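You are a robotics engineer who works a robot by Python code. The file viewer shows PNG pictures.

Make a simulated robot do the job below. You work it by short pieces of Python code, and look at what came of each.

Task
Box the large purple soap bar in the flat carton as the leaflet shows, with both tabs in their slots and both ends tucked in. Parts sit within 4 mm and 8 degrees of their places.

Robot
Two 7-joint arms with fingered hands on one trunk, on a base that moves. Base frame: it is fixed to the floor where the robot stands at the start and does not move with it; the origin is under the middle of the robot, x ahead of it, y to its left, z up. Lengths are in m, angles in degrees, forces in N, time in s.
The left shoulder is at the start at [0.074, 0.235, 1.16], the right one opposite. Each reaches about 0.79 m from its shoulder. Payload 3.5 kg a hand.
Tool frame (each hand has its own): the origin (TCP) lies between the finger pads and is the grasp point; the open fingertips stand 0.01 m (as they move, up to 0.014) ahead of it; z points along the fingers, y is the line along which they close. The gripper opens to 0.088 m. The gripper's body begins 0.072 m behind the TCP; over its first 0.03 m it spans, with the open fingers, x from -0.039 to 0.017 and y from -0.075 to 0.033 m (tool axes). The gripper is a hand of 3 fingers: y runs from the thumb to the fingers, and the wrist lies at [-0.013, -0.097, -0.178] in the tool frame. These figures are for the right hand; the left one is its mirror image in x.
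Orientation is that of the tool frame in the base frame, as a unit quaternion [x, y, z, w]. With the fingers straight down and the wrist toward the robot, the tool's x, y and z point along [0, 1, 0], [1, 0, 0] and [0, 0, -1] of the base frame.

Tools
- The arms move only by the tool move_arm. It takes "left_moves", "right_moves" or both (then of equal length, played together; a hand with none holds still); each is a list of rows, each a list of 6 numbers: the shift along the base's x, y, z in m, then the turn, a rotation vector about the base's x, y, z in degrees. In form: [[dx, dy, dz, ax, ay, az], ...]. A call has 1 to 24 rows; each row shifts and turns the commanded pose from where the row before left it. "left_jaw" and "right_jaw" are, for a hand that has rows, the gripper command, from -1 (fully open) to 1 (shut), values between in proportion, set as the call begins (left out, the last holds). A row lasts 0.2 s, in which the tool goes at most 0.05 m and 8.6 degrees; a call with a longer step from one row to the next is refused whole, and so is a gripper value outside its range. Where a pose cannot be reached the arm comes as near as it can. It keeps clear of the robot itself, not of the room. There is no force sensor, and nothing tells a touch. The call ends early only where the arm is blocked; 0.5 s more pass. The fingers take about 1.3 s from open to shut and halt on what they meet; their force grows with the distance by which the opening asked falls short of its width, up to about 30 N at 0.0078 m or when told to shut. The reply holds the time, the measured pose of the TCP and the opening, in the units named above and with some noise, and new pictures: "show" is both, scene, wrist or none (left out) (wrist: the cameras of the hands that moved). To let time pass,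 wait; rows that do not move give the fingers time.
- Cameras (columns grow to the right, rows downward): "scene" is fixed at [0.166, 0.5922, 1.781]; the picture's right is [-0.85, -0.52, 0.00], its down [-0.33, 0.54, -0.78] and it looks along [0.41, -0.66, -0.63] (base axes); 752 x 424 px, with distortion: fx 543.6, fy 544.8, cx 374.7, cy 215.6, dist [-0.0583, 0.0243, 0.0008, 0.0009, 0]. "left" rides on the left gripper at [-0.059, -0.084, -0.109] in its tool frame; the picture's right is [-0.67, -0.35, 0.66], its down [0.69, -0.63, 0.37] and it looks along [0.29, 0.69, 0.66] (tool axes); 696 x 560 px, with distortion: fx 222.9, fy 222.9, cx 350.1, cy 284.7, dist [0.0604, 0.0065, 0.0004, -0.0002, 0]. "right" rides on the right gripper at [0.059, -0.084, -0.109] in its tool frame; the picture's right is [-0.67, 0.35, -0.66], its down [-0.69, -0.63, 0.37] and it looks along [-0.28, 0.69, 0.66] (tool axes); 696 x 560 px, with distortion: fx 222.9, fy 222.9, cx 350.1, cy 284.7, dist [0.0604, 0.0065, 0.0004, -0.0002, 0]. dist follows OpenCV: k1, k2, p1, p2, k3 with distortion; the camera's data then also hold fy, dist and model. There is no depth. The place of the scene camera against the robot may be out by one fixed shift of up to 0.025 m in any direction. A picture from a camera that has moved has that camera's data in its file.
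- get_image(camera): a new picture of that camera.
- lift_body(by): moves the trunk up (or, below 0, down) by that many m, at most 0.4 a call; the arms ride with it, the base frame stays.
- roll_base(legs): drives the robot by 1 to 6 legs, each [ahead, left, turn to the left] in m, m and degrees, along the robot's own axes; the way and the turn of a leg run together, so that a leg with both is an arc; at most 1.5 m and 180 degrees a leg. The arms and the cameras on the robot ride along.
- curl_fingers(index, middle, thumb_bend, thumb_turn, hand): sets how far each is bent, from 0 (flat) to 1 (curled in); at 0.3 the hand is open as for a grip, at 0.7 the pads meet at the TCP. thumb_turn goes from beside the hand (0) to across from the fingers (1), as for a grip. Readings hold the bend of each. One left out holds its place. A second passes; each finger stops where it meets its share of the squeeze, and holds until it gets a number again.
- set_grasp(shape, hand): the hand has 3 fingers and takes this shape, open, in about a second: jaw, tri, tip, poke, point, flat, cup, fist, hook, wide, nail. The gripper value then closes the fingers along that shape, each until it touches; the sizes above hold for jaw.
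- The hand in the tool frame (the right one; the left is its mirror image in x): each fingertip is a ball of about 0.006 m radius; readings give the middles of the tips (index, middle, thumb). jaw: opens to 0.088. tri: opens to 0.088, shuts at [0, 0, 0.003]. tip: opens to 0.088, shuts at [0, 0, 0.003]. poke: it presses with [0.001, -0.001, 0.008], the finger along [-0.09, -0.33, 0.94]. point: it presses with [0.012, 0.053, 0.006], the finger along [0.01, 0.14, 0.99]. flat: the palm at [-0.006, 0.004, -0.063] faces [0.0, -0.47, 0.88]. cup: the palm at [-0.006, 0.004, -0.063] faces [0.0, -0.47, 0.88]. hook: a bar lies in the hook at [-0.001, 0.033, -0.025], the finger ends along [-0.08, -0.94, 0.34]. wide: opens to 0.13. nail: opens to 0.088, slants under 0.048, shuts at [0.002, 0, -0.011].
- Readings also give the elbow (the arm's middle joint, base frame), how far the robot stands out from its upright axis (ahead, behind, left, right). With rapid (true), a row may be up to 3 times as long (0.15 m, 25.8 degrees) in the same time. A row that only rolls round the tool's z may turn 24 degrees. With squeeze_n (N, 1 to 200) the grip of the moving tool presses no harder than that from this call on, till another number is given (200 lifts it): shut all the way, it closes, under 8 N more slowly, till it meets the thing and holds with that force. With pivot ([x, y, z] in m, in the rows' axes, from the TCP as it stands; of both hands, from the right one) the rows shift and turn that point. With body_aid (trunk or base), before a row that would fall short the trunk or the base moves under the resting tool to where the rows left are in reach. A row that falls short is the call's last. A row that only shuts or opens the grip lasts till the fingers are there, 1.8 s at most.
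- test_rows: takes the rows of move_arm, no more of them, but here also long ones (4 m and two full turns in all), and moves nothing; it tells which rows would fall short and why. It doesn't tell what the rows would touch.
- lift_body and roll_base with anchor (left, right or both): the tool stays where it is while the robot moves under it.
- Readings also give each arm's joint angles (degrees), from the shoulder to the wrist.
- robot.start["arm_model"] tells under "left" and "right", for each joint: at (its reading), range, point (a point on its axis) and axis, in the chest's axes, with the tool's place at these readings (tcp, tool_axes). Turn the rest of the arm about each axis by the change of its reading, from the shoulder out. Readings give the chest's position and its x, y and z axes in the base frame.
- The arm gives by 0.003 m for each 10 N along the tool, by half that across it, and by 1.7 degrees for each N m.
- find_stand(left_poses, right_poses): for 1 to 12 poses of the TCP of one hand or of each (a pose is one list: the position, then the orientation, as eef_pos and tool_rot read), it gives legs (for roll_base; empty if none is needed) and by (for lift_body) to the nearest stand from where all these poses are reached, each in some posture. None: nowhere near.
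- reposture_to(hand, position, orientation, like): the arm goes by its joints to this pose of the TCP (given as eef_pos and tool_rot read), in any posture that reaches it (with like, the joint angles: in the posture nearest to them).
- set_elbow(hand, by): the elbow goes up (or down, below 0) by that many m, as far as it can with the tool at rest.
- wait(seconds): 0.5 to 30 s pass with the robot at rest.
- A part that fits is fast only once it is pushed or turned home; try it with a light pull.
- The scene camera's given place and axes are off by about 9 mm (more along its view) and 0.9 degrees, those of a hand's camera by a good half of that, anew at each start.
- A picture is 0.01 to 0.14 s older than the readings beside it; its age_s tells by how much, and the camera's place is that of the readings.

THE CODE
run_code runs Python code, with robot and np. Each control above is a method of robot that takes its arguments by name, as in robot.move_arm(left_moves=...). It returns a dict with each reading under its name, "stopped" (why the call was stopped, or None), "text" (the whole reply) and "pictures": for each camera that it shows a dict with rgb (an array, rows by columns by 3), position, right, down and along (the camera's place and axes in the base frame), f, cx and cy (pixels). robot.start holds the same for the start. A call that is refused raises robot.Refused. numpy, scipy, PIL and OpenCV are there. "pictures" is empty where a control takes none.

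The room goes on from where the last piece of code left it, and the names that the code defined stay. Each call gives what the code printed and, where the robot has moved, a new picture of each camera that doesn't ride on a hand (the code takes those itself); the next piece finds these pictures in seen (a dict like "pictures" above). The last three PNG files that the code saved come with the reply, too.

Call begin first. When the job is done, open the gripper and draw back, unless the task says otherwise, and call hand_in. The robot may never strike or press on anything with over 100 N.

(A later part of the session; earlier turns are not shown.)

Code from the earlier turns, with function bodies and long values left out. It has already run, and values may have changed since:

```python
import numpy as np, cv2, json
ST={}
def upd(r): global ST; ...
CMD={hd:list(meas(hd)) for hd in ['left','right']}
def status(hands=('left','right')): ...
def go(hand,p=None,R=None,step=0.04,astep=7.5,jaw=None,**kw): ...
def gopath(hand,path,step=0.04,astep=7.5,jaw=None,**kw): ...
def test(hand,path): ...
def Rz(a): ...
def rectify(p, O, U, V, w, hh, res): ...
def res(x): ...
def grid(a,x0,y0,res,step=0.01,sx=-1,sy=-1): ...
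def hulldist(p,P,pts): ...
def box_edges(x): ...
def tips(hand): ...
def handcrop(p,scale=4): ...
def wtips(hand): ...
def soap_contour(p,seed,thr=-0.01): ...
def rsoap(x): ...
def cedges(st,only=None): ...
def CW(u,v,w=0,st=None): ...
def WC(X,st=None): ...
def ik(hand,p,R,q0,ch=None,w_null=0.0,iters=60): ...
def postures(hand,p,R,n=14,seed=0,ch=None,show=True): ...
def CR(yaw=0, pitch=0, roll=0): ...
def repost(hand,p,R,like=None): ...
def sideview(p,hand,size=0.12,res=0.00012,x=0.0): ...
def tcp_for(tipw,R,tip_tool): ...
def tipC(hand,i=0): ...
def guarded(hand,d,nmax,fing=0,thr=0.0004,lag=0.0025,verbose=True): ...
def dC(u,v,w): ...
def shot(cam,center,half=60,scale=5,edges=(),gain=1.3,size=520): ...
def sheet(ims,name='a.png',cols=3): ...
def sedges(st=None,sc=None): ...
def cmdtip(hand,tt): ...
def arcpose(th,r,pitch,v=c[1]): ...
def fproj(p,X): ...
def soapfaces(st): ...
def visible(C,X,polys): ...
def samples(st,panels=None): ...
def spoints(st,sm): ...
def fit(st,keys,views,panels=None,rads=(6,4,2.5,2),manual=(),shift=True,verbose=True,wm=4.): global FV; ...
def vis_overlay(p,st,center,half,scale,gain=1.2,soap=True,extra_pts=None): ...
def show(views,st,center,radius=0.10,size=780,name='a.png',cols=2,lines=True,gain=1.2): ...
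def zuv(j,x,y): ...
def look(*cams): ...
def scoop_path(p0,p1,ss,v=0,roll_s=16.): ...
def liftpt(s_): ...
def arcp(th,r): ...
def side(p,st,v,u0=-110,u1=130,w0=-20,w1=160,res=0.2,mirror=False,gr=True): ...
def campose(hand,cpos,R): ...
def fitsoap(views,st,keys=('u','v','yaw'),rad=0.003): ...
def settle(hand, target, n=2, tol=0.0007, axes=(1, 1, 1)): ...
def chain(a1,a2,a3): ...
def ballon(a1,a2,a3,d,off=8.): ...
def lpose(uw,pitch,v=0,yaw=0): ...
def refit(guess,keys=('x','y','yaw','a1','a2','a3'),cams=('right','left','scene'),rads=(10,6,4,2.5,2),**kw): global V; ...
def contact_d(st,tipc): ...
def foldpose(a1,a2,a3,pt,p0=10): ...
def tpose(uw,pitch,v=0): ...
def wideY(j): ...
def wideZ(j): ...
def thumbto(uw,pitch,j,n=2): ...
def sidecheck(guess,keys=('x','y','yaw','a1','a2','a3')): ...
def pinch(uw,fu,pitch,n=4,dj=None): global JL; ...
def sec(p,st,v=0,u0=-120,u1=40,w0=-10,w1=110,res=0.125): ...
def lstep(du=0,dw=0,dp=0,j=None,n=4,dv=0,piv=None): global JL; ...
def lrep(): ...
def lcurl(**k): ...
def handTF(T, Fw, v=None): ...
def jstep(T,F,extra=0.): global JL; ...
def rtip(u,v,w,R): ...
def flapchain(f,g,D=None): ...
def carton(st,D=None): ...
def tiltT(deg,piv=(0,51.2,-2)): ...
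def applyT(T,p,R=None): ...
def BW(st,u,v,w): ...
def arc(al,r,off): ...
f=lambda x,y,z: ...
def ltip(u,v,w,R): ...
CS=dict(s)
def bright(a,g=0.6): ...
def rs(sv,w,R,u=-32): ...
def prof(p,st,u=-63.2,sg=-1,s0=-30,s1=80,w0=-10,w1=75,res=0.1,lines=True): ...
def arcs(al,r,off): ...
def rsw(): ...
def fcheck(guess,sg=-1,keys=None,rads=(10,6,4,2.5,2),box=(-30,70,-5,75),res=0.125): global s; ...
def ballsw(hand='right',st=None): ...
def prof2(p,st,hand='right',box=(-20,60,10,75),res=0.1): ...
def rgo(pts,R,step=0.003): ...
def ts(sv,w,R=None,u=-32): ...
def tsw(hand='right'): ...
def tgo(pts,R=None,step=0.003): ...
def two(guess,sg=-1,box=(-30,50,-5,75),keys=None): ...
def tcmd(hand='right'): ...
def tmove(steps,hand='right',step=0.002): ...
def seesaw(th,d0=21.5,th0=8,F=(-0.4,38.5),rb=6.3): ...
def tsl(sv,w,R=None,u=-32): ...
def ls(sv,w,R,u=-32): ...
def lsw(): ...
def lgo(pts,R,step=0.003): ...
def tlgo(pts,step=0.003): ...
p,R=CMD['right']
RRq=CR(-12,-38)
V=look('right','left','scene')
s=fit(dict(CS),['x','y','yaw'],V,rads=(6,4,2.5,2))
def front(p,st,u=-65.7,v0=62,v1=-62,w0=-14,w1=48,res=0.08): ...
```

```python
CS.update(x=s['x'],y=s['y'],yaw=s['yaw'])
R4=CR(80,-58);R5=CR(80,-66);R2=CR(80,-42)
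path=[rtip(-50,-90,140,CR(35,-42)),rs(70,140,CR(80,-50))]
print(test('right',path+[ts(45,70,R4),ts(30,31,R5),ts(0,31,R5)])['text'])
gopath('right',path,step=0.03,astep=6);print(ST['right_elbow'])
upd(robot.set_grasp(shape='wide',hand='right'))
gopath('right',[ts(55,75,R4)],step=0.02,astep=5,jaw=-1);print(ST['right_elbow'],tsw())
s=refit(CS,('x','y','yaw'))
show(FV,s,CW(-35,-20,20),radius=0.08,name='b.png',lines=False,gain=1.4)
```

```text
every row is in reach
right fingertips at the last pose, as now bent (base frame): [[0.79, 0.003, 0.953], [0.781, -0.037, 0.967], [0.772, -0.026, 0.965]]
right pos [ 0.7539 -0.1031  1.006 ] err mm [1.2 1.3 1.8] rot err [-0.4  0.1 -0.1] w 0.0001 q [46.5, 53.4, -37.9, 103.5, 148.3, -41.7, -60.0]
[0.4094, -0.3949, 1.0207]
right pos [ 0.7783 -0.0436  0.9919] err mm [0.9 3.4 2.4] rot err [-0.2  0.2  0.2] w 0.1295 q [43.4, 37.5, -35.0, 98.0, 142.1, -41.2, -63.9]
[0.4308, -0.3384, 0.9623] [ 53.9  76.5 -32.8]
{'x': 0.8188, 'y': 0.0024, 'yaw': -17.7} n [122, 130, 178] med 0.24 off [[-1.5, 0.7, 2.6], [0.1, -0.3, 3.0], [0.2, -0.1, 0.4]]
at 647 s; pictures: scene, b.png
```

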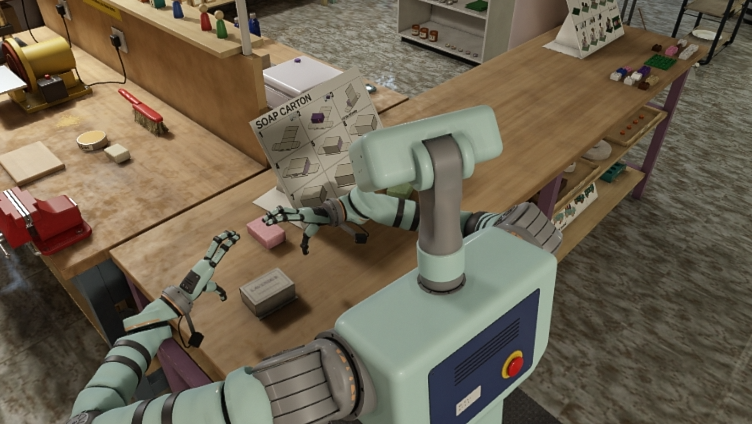

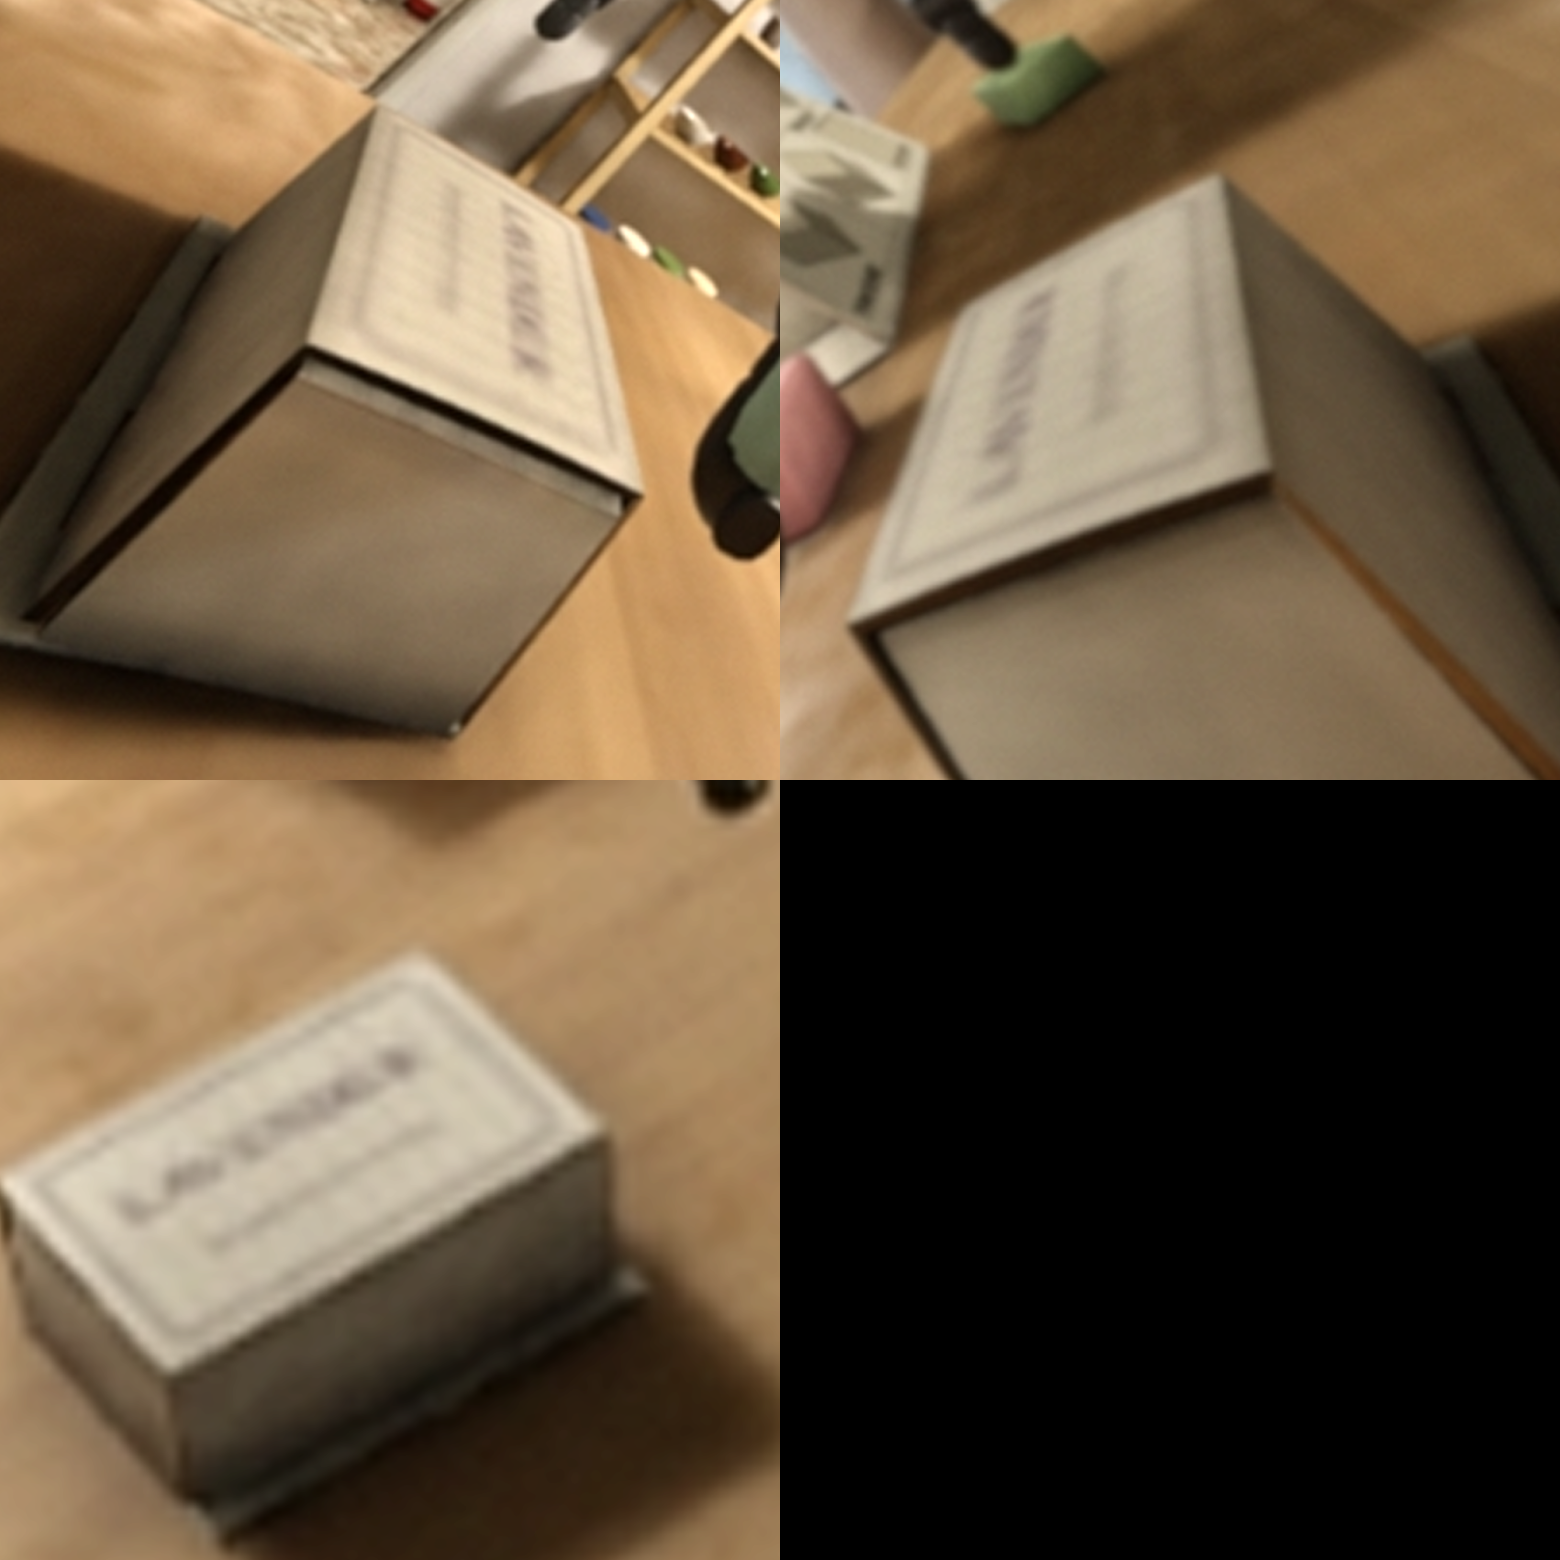

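```python
CS.update(x=s['x'],y=s['y'],yaw=s['yaw'])
R4=CR(80,-58);R5=CR(80,-66);RLp=CR(12,-38)
tmove([(15,30)],hand='left',step=0.02)
upd(robot.set_grasp(shape='poke',hand='left'))
path=[ltip(-54,75,135,CR(-30,-42)),ltip(-54,22,85,RLp)]
print(test('left',path+[ltip(-54,22,38,RLp)])['text'])
gopath('left',path,step=0.03,astep=6,squeeze_n=200);print(ST['left_elbow'])
go('left',*ltip(-54,22,56,RLp),step=0.012);print(ST['left_elbow'],np.round(WC(wtips('left')[0]),1))
s=refit(CS,('x','y','yaw'))
show(FV,s,CW(-35,0,20),radius=0.09,name='b.png',lines=False,gain=1.4)
```

```text
cmd [ 65.1 103.5 -33.9] read [ 64.7 101.9 -34.5] tool [ -0.3 -71.1 -12.7] lag [-0.3  2.2  0.3] elbow [0.6734, 0.4996, 1.081]
every row is in reach
left fingertips at the last pose, as now bent (base frame): [[0.778, 0.04, 0.901], [0.75, 0.051, 0.929], [0.755, 0.033, 0.928]]
left pos [0.7749 0.0399 0.9487] err mm [ 1.1 -1.9 -0.7] rot err [0.1 0.3 0.3] w 0.0 q [21.3, 6.7, -40.4, 129.8, -14.4, -106.0, 77.2]
[0.5303, 0.291, 0.8565]
left pos [0.7746 0.0425 0.919 ] err mm [ 0.8  0.7 -1.4] rot err [0.2 0.2 0.4] w 0.0 q [18.8, 9.2, -42.3, 126.8, -17.7, -101.5, 80.8]
[0.5199, 0.3103, 0.8547] [-52.3  23.9  54.3]
{'x': 0.8193, 'y': 0.0026, 'yaw': -17.1} n [120, 181, 223] med 0.24 off [[-0.7, 0.1, 1.7], [4.5, -2.4, 0.5], [0.3, 0.1, 0.3]]
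at 655 s; pictures: scene, b.png
```

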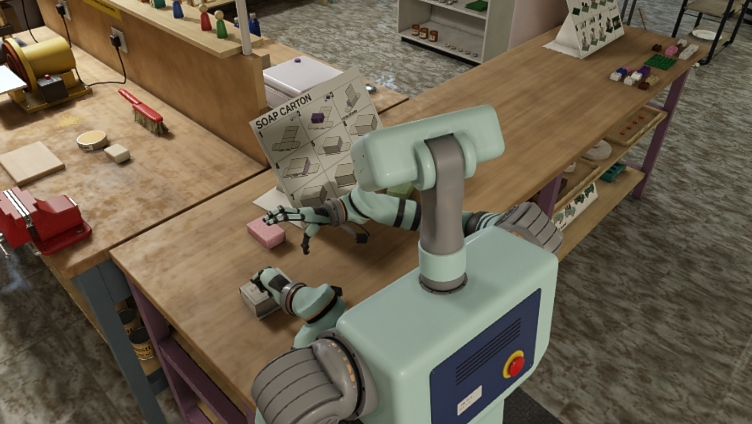

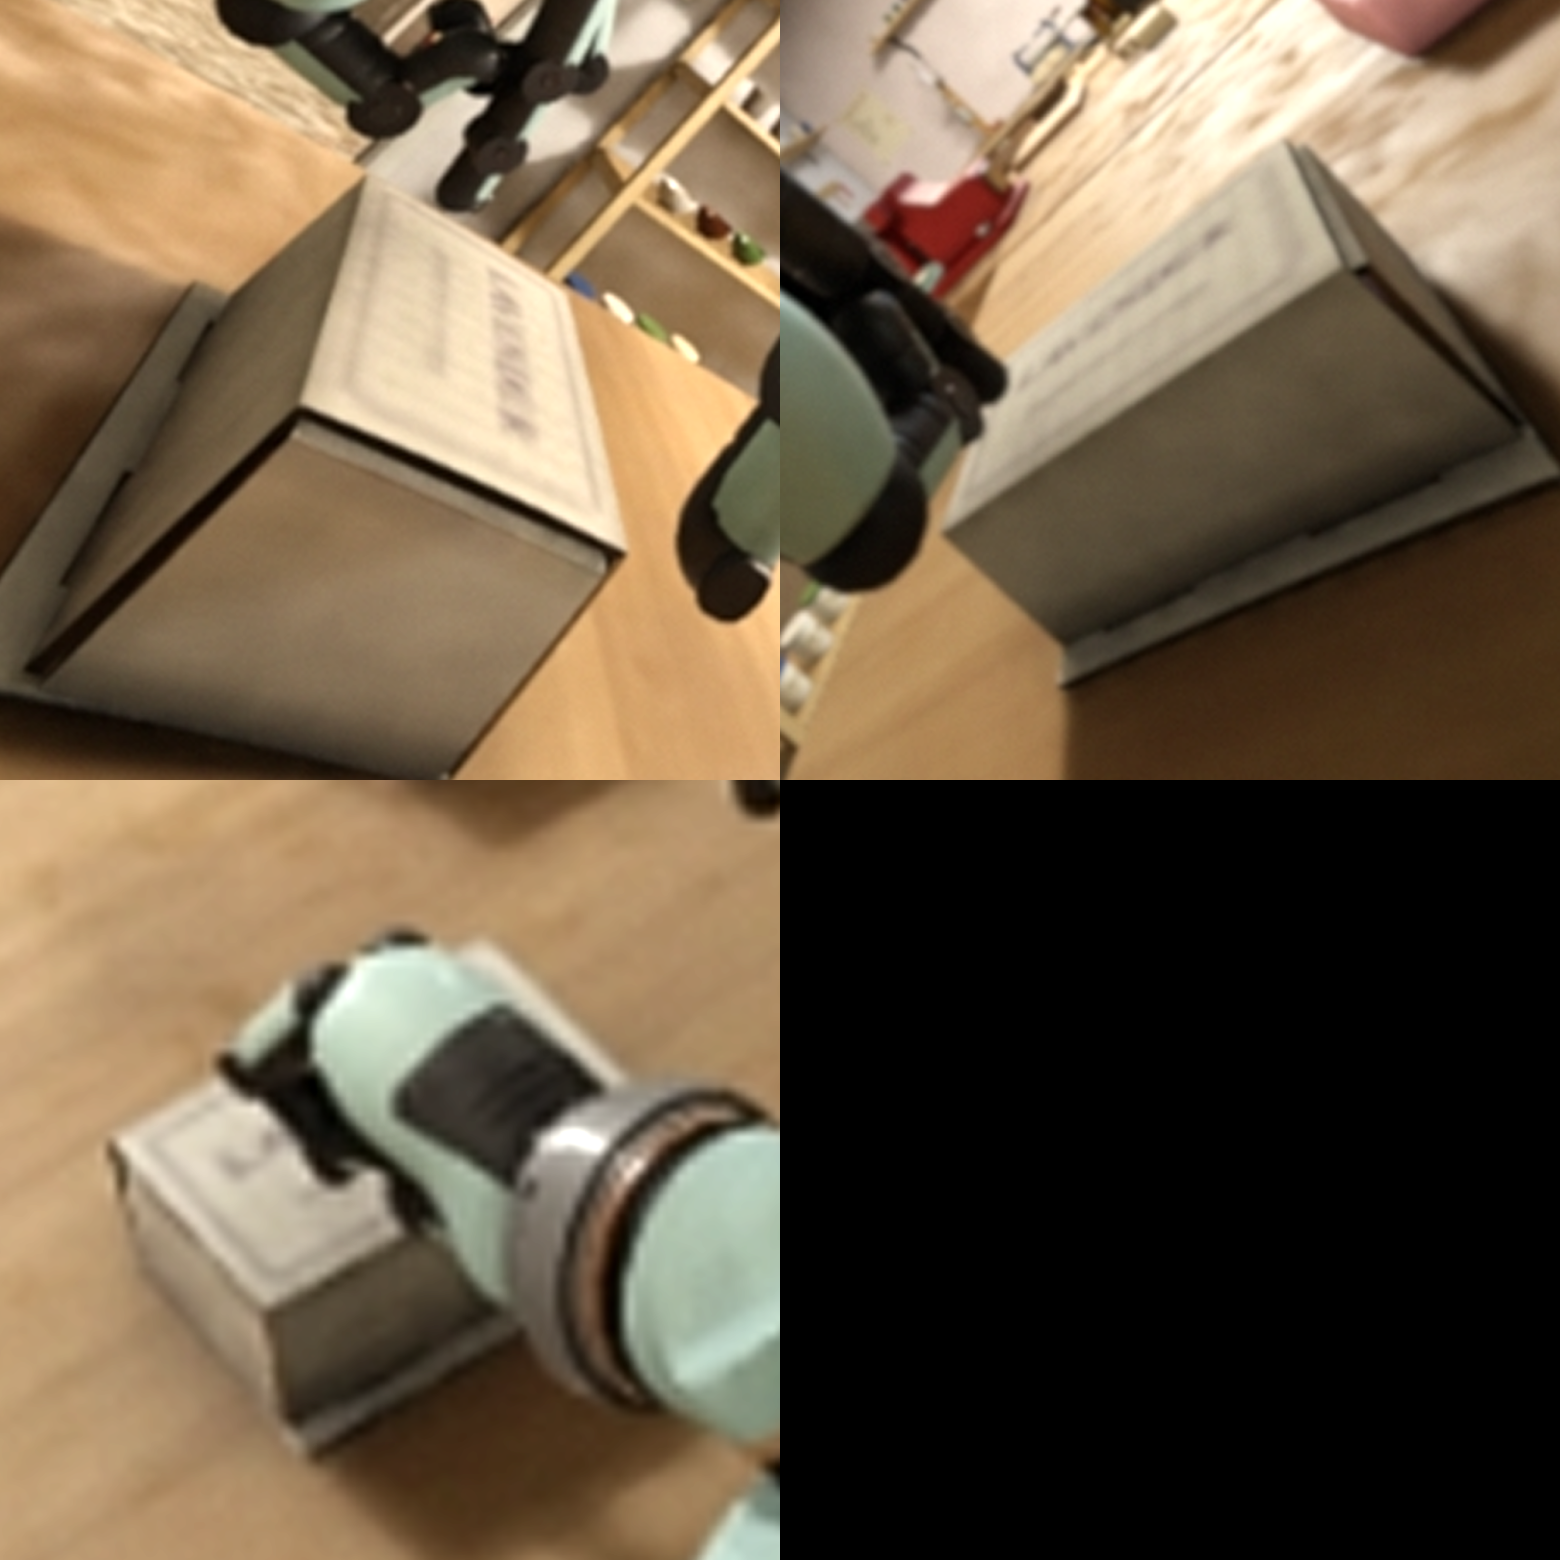

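```python
gopath('left',[ltip(-55,21,48,RLp),ltip(-55,21,39,RLp)],step=0.003)
print(np.round(WC(wtips('left')[0]),1),ST['left_elbow'])
upd(robot.set_elbow(hand='right',by=0.07));print(ST['right_elbow']);status(['right'])
gopath('right',[ts(35,55,R5)],step=0.01,astep=3);print(ST['right_elbow'],tsw())
```

```text
left pos [0.7719 0.0404 0.9046] err mm [-0.6 -0.7  1.2] rot err [-0.   0.2  0.3] w 0.0 q [17.6, 10.0, -43.4, 125.2, -19.7, -99.4, 82.7]
[-52.8  21.3  40.8] [0.5168, 0.3158, 0.8547]
[0.4415, -0.3671, 0.9968]
right pos [ 0.7773 -0.0459  0.992 ] err mm [-0.1  1.1  2.5] rot err [-0.1  0.2  0.3] w 0.1295 q [50.0, 45.0, -46.8, 98.2, 161.1, -33.6, -81.1]
right pos [ 0.7814 -0.0326  0.9771] err mm [1.1 2.9 1.6] rot err [-0.5  0.4  0.2] w 0.1295 q [42.3, 35.0, -39.2, 93.1, 160.8, -40.7, -85.3]
[0.4316, -0.3293, 0.9489] [ 34.5  55.5 -32.5]
at 659 s; pictures: scene
```

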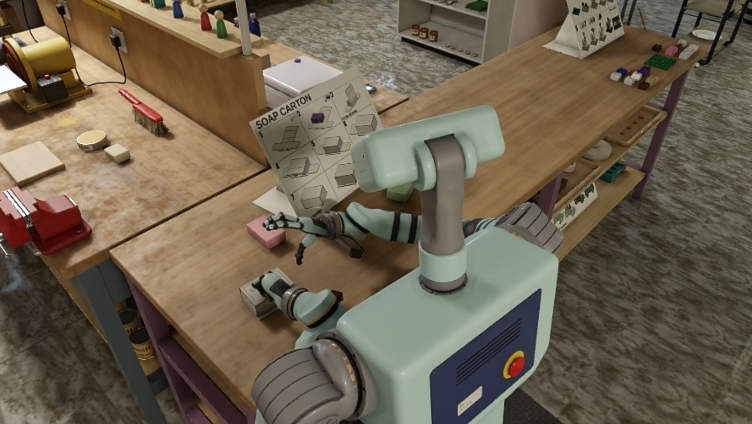

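```python
gopath('right',[ts(20,32,R5)],step=0.005);print(ST['right_elbow'],tsw(),tcmd())
tmove([(-12,0)],step=0.003)
s.update(r1=88,r2=92)
two(dict(r1=88,r2=92),box=(-25,45,-5,70),keys=('x','y','yaw'));status()
```

```text
right pos [ 0.786  -0.0196  0.9551] err mm [1.2 1.6 2.6] rot err [-0.5  0.4  0.1] w 0.1295 q [38.0, 26.4, -32.7, 89.3, 148.9, -46.7, -78.4]
[0.4287, -0.2938, 0.9209] [ 20.6  33.5 -32.1] [ 20.  32. -32.]
cmd [  8.  32. -32.] read [  7.   32.7 -32.6] tool [  0.3 -71.2 -13.2] lag [-0.2 -3.4 -1.8] elbow [0.4372, -0.2781, 0.9128]
{'x': 0.8207, 'y': 0.0032, 'yaw': -17.6} n [102, 131, 247] med 0.26 off [[-0.2, -0.0, 2.1], [0.0, -0.4, 3.7], [2.3, 0.5, 0.0]]
   chain [[0.0, -1.0], [1.3, 35.5], [-22.5, 35.5]] shift [1.6 1.4 0. ]
left pos [0.7739 0.0404 0.9074] err mm [ 1.4 -0.7  4. ] rot err [-0.1 -0.1  0.3] w 0.0 q [17.9, 10.0, -43.2, 125.4, -19.7, -99.5, 82.6]
right pos [ 0.7897 -0.0066  0.9543] err mm [1.2 3.1 1.8] rot err [-0.4  0.3  0.1] w 0.1295 q [37.4, 22.8, -30.6, 88.8, 143.4, -47.6, -74.9]
at 663 s; pictures: scene, a.png, b.png
```

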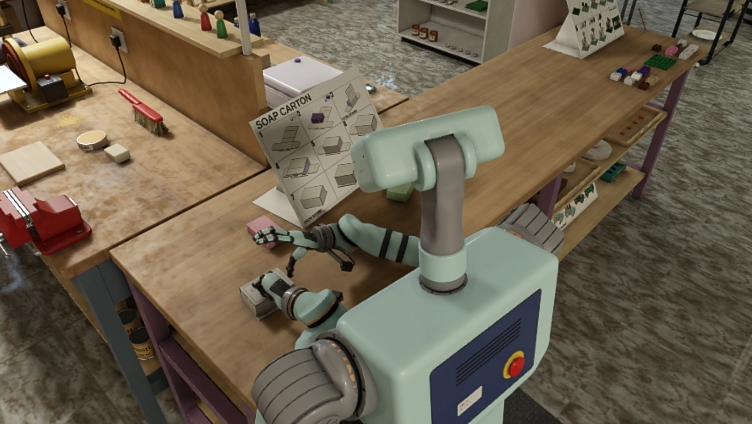

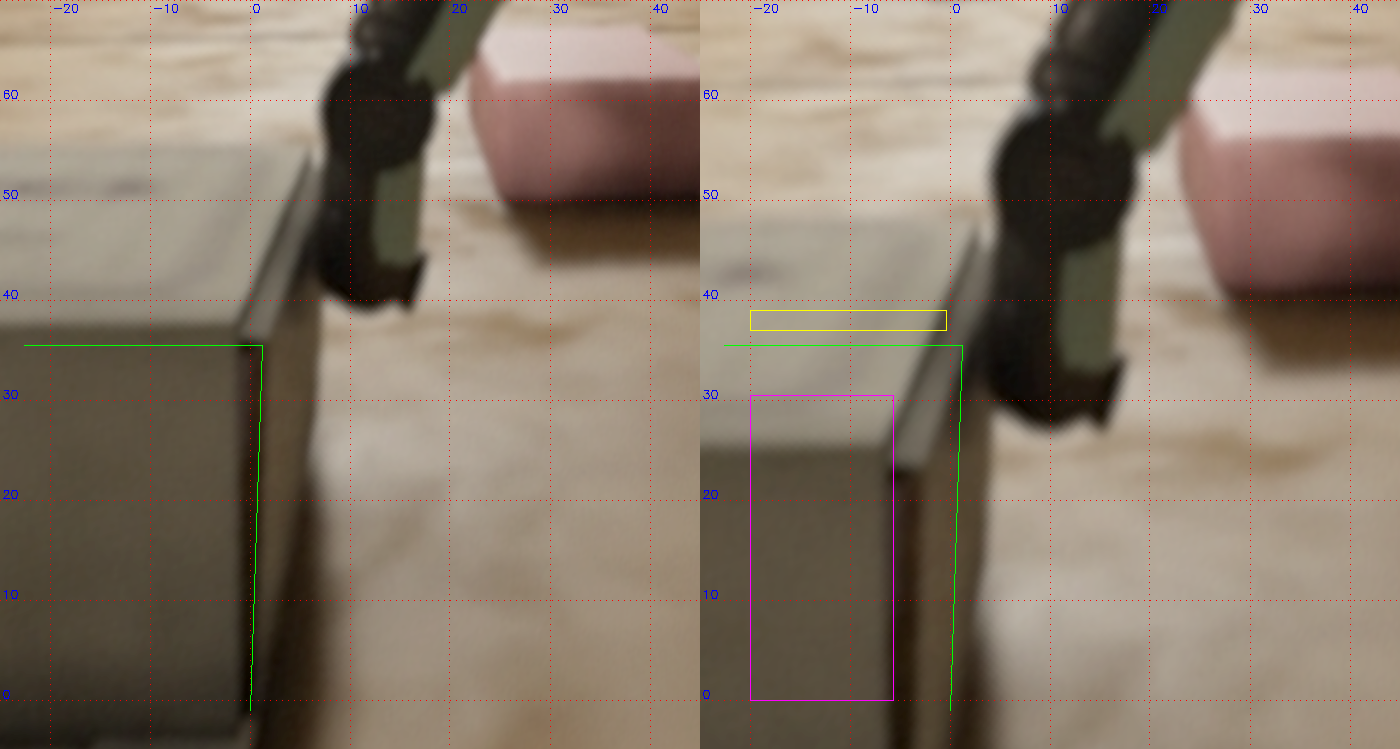

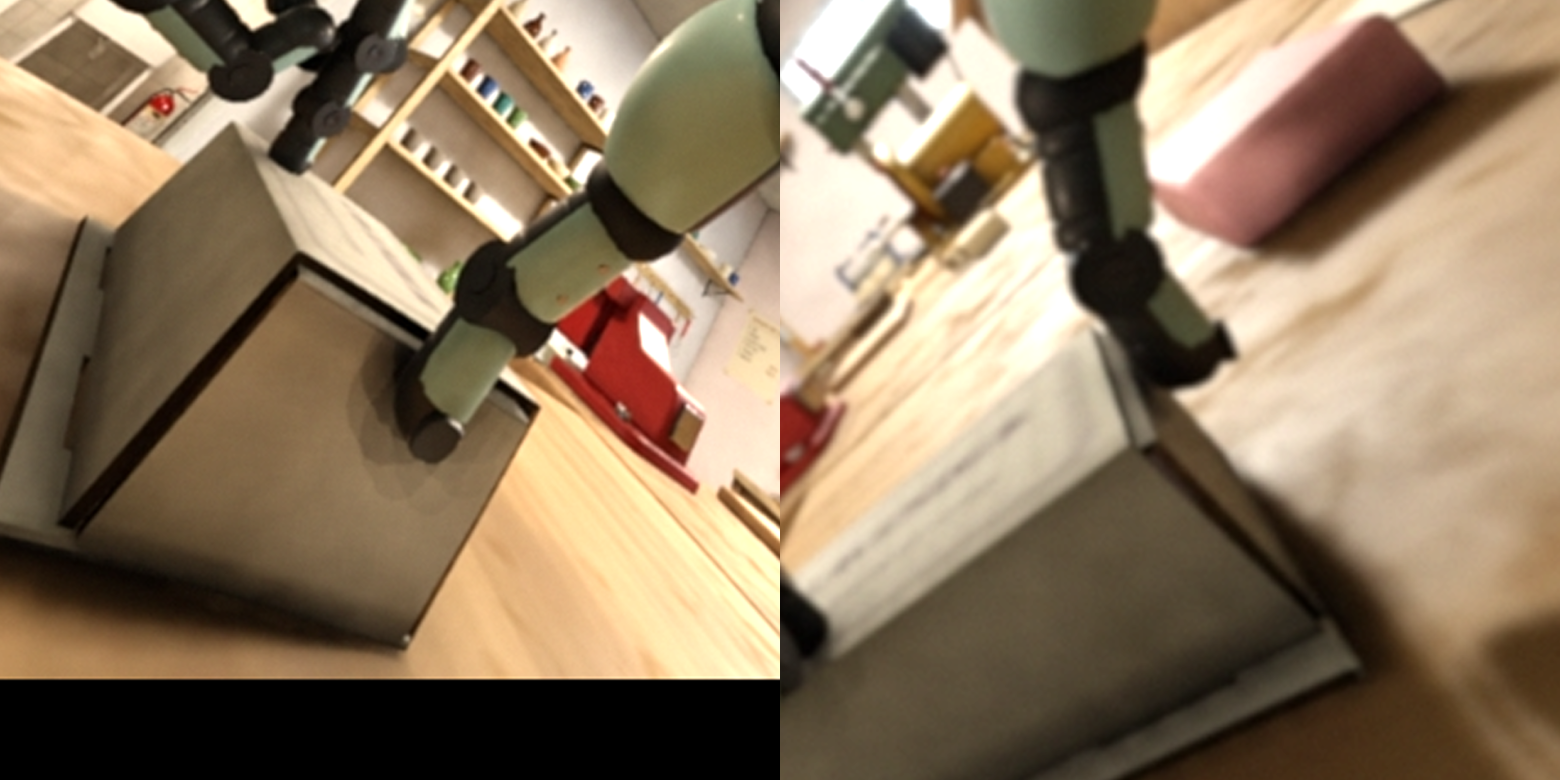

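```python
tmove([(2,-1.5)])
upd(robot.set_elbow(hand='right',by=0.03));print(ST['right_elbow'],tsw())
tmove([(-8,0)],step=0.0015)
two(dict(r1=90,r2=91),box=(-25,45,-5,70),keys=('x','y','yaw'));status()
```

```text
cmd [ 10.   30.5 -32. ] read [  9.8  30.9 -32.6] tool [  0.3 -71.2 -13.2] lag [-0.2 -2.6 -1.5] elbow [0.4316, -0.2769, 0.911]
[0.4418, -0.3072, 0.9381] [  9.9  31.  -32.7]
cmd [  2.   30.5 -32. ] read [  4.   32.1 -32.9] tool [ -0.2 -71.5 -13.8] lag [ 0.6 -1.5 -2.5] elbow [0.4391, -0.2898, 0.9216]
{'x': 0.8257, 'y': 0.005, 'yaw': -17.1} n [100, 110, 226] med 0.28 off [[0.1, -11.6, 2.9], [-0.2, -0.2, 4.2], [7.3, 2.2, -0.0]]
   chain [[0.0, -1.0], [0.0, 35.5], [-23.8, 35.1]] shift [5.8 4.6 0. ]
left pos [0.7738 0.0404 0.9074] err mm [ 1.3 -0.7  4. ] rot err [-0.  -0.2  0.3] w 0.0 q [17.9, 10.0, -43.2, 125.4, -19.7, -99.5, 82.5]
right pos [ 0.7902 -0.0024  0.9535] err mm [-0.1  1.6  2.5] rot err [-0.7  0.3  0. ] w 0.13 q [40.0, 25.6, -35.5, 88.5, 148.9, -43.6, -80.2]
at 665 s; pictures: scene, a.png, b.png
```

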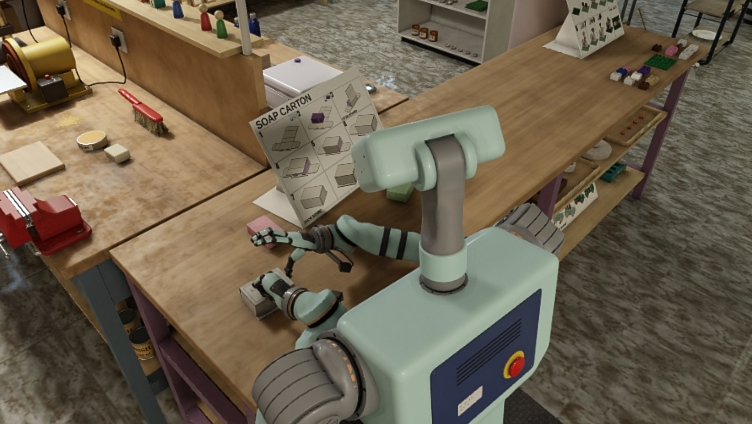

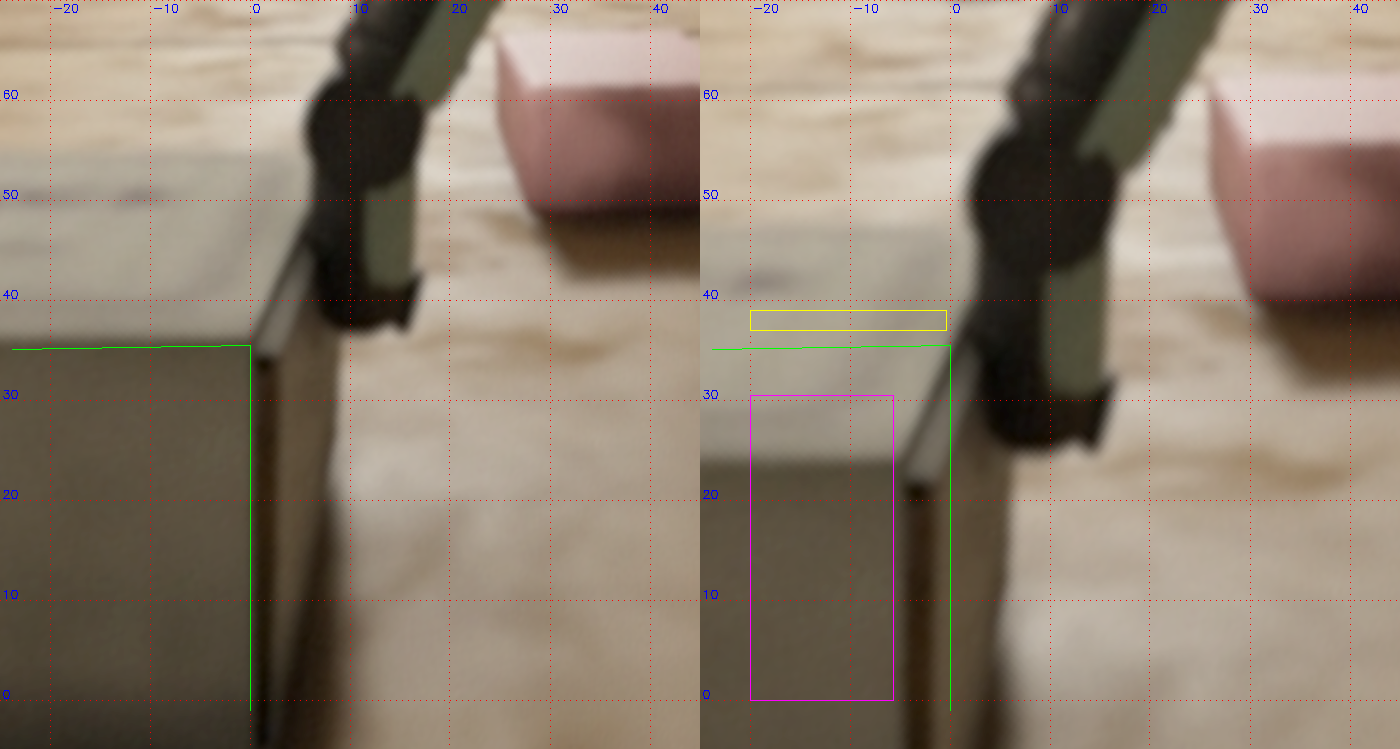

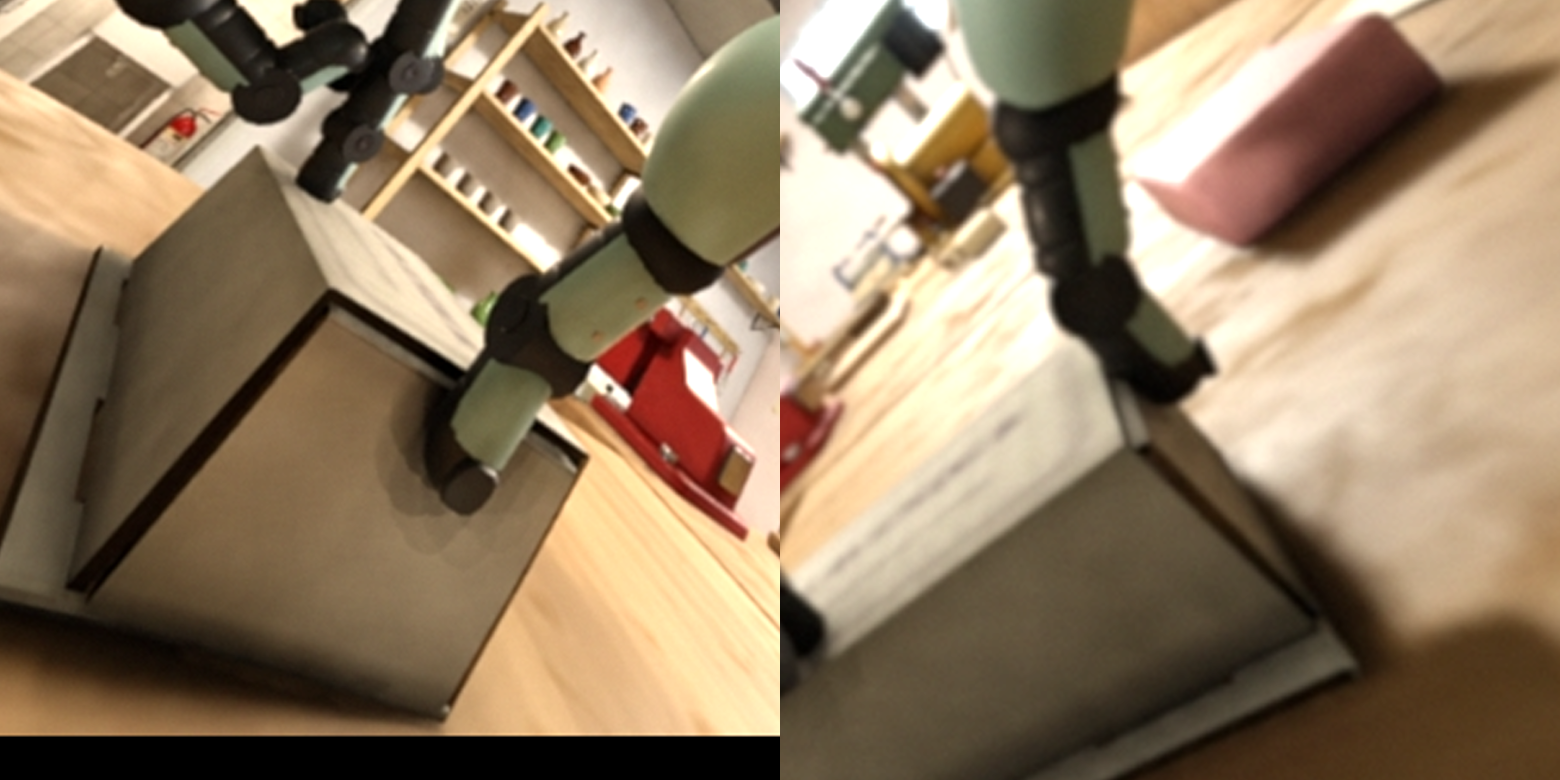

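```python
def prof2(sg=-1,name='a.png'):
    global V
    V=look('right','left','scene');p=V[1] if sg<0 else V[0]
    return prof(p,CS,sg=sg,s0=-25,s1=25,w0=-8,w1=55,res=0.1,lines=False)
ims=[prof2()]
tmove([(-3.5,0)],step=0.001);upd(robot.wait(seconds=2));status(['right']);ims.append(prof2())
tmove([(7,0),(14,1)],step=0.003);upd(robot.wait(seconds=1.5));ims.append(prof2())
sheet(ims,'a.png',3)
show(V[:2],CS,CW(-35,-50,20),radius=0.06,name='b.png',lines=False,gain=1.5);status()
```

```text
cmd [ -1.5  30.5 -32. ] read [  1.9  32.2 -30.9] tool [ -1.4 -70.4 -13.3] lag [-0.1  0.2 -1.5] elbow [0.4349, -0.2694, 0.9091]
right pos [ 0.7917 -0.0011  0.9525] err mm [ 0.4 -0.4  1.5] rot err [-1.1  0.4  0. ] w 0.1297 q [37.7, 21.5, -30.3, 88.2, 140.8, -47.7, -73.6]
cmd [ 19.5  31.5 -32. ] read [ 19.6  34.3 -31.5] tool [ -0.4 -70.7 -13.9] lag [-0.6 -2.8 -3.2] elbow [0.4279, -0.277, 0.9077]
left pos [0.7741 0.0402 0.9066] err mm [ 1.6 -0.9  3.2] rot err [-0.1  0.   0.5] w 0.0 q [17.8, 10.0, -43.2, 125.4, -19.7, -99.5, 82.6]
right pos [ 0.7865 -0.018   0.9551] err mm [1.5 2.7 3.1] rot err [-0.4  0.2  0. ] w 0.1301 q [36.4, 23.0, -28.5, 89.0, 142.8, -50.0, -73.1]
at 672 s; pictures: scene, a.png, b.png
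```

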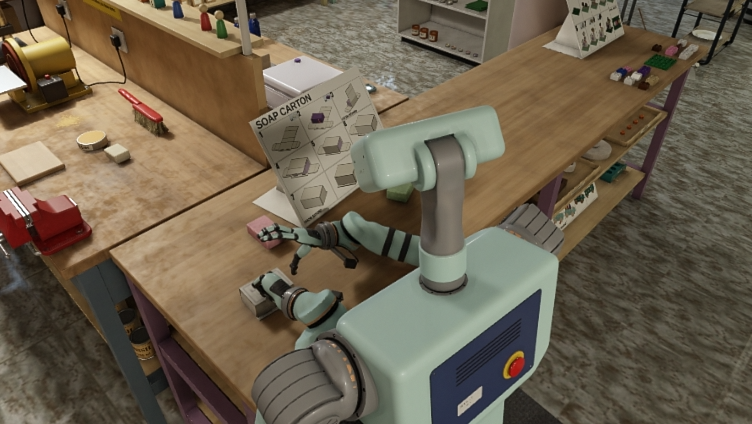

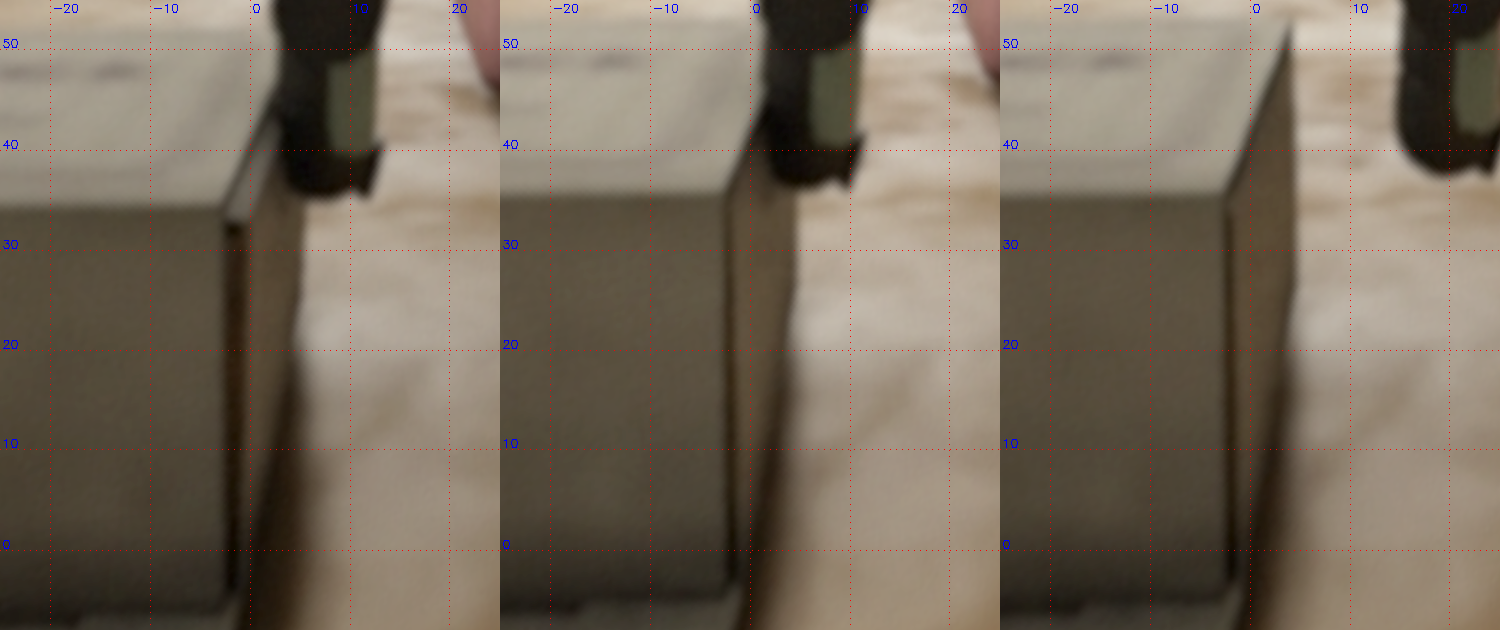

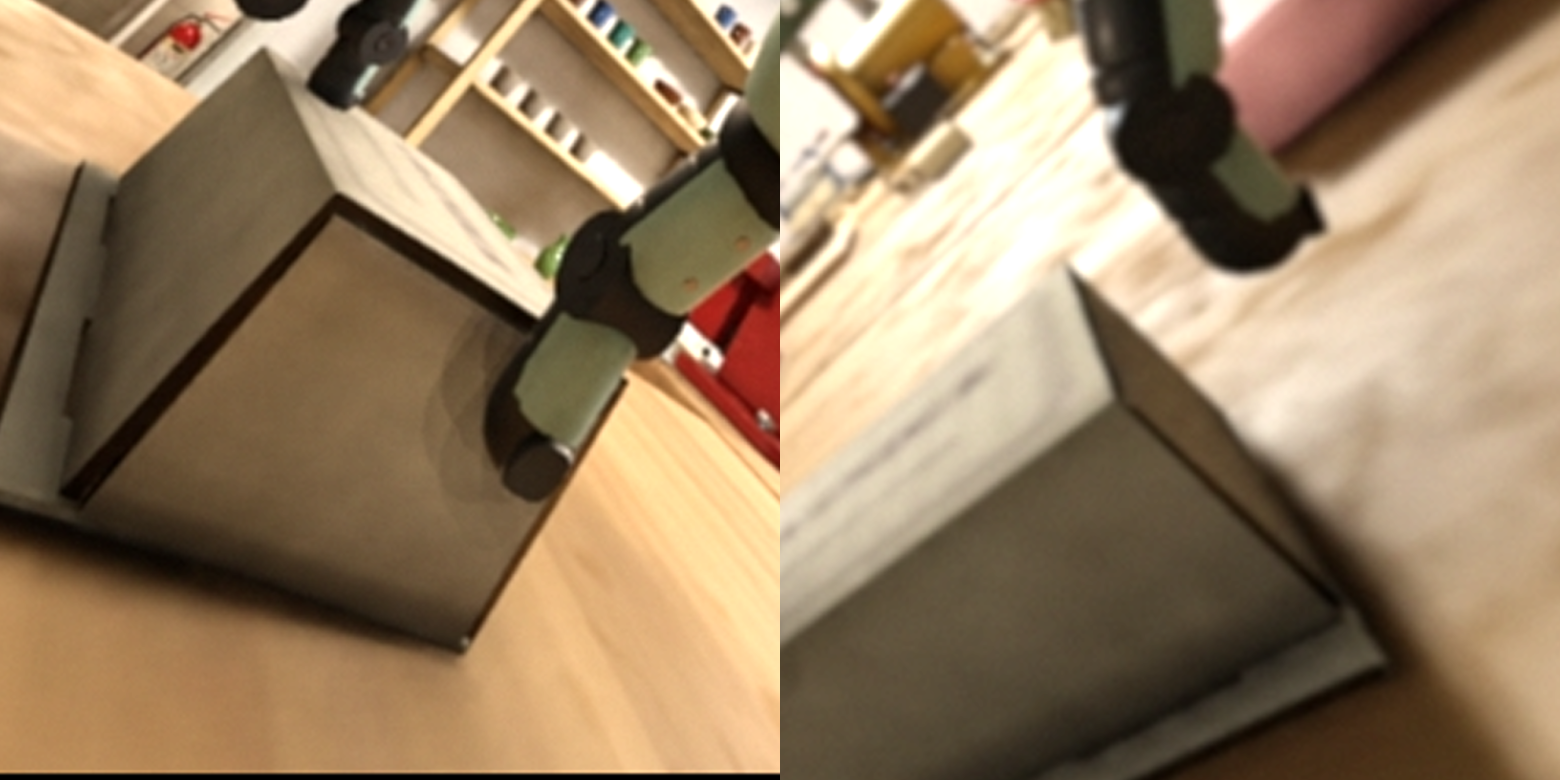

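```python
tmove([(12,15),(20,45)],step=0.012)
p,R=CMD['left'];gopath('left',[(p+[0,0,0.007],R),(p+[0,0,0.014],R)],step=0.002)
p,R=CMD['left'];go('left',p+[0,0,0.035]+Rz(CS['yaw']).apply([0.012,0.02,0]),R,step=0.015)
upd(robot.wait(seconds=10))
CS.update(r1=91.5,r2=90,l1=91.5,l2=90)
s=refit(CS,('x','y','yaw'))
sheet([front(FV[1],s)],'a.png',1)
show(FV,s,CW(-35,0,20),radius=0.09,name='b.png',lines=False,gain=1.4)
print(ST['left_elbow'],ST['right_elbow'],np.round(WC(FV[1]['position'])))
```

```text
cmd [ 51.5  91.5 -32. ] read [ 51.3  94.5 -31.8] tool [ -0.4 -70.7 -13.9] lag [-0.4 -3.1 -3.4] elbow [0.427, -0.3182, 0.9339]
left pos [0.7732 0.0398 0.9185] err mm [ 0.7 -1.3  1.1] rot err [0.1 0.3 0.3] w 0.0 q [18.8, 9.2, -42.7, 126.8, -17.8, -101.7, 81.0]
left pos [0.7925 0.0566 0.9518] err mm [ 2.5  0.  -0.6] rot err [0.1 0.3 0.3] w 0.0 q [21.6, 9.0, -36.6, 130.9, -11.1, -104.4, 75.3]
{'x': 0.817, 'y': 0.0041, 'yaw': -17.0} n [111, 138, 171] med 0.25 off [[-2.2, 2.3, 1.3], [0.5, -0.5, 0.7], [-0.1, 0.1, -0.1]]
[0.5384, 0.3021, 0.8569] [0.4247, -0.3193, 0.9351] [-165.  -48.  128.]
at 687 s; pictures: scene, a.png, b.png
```

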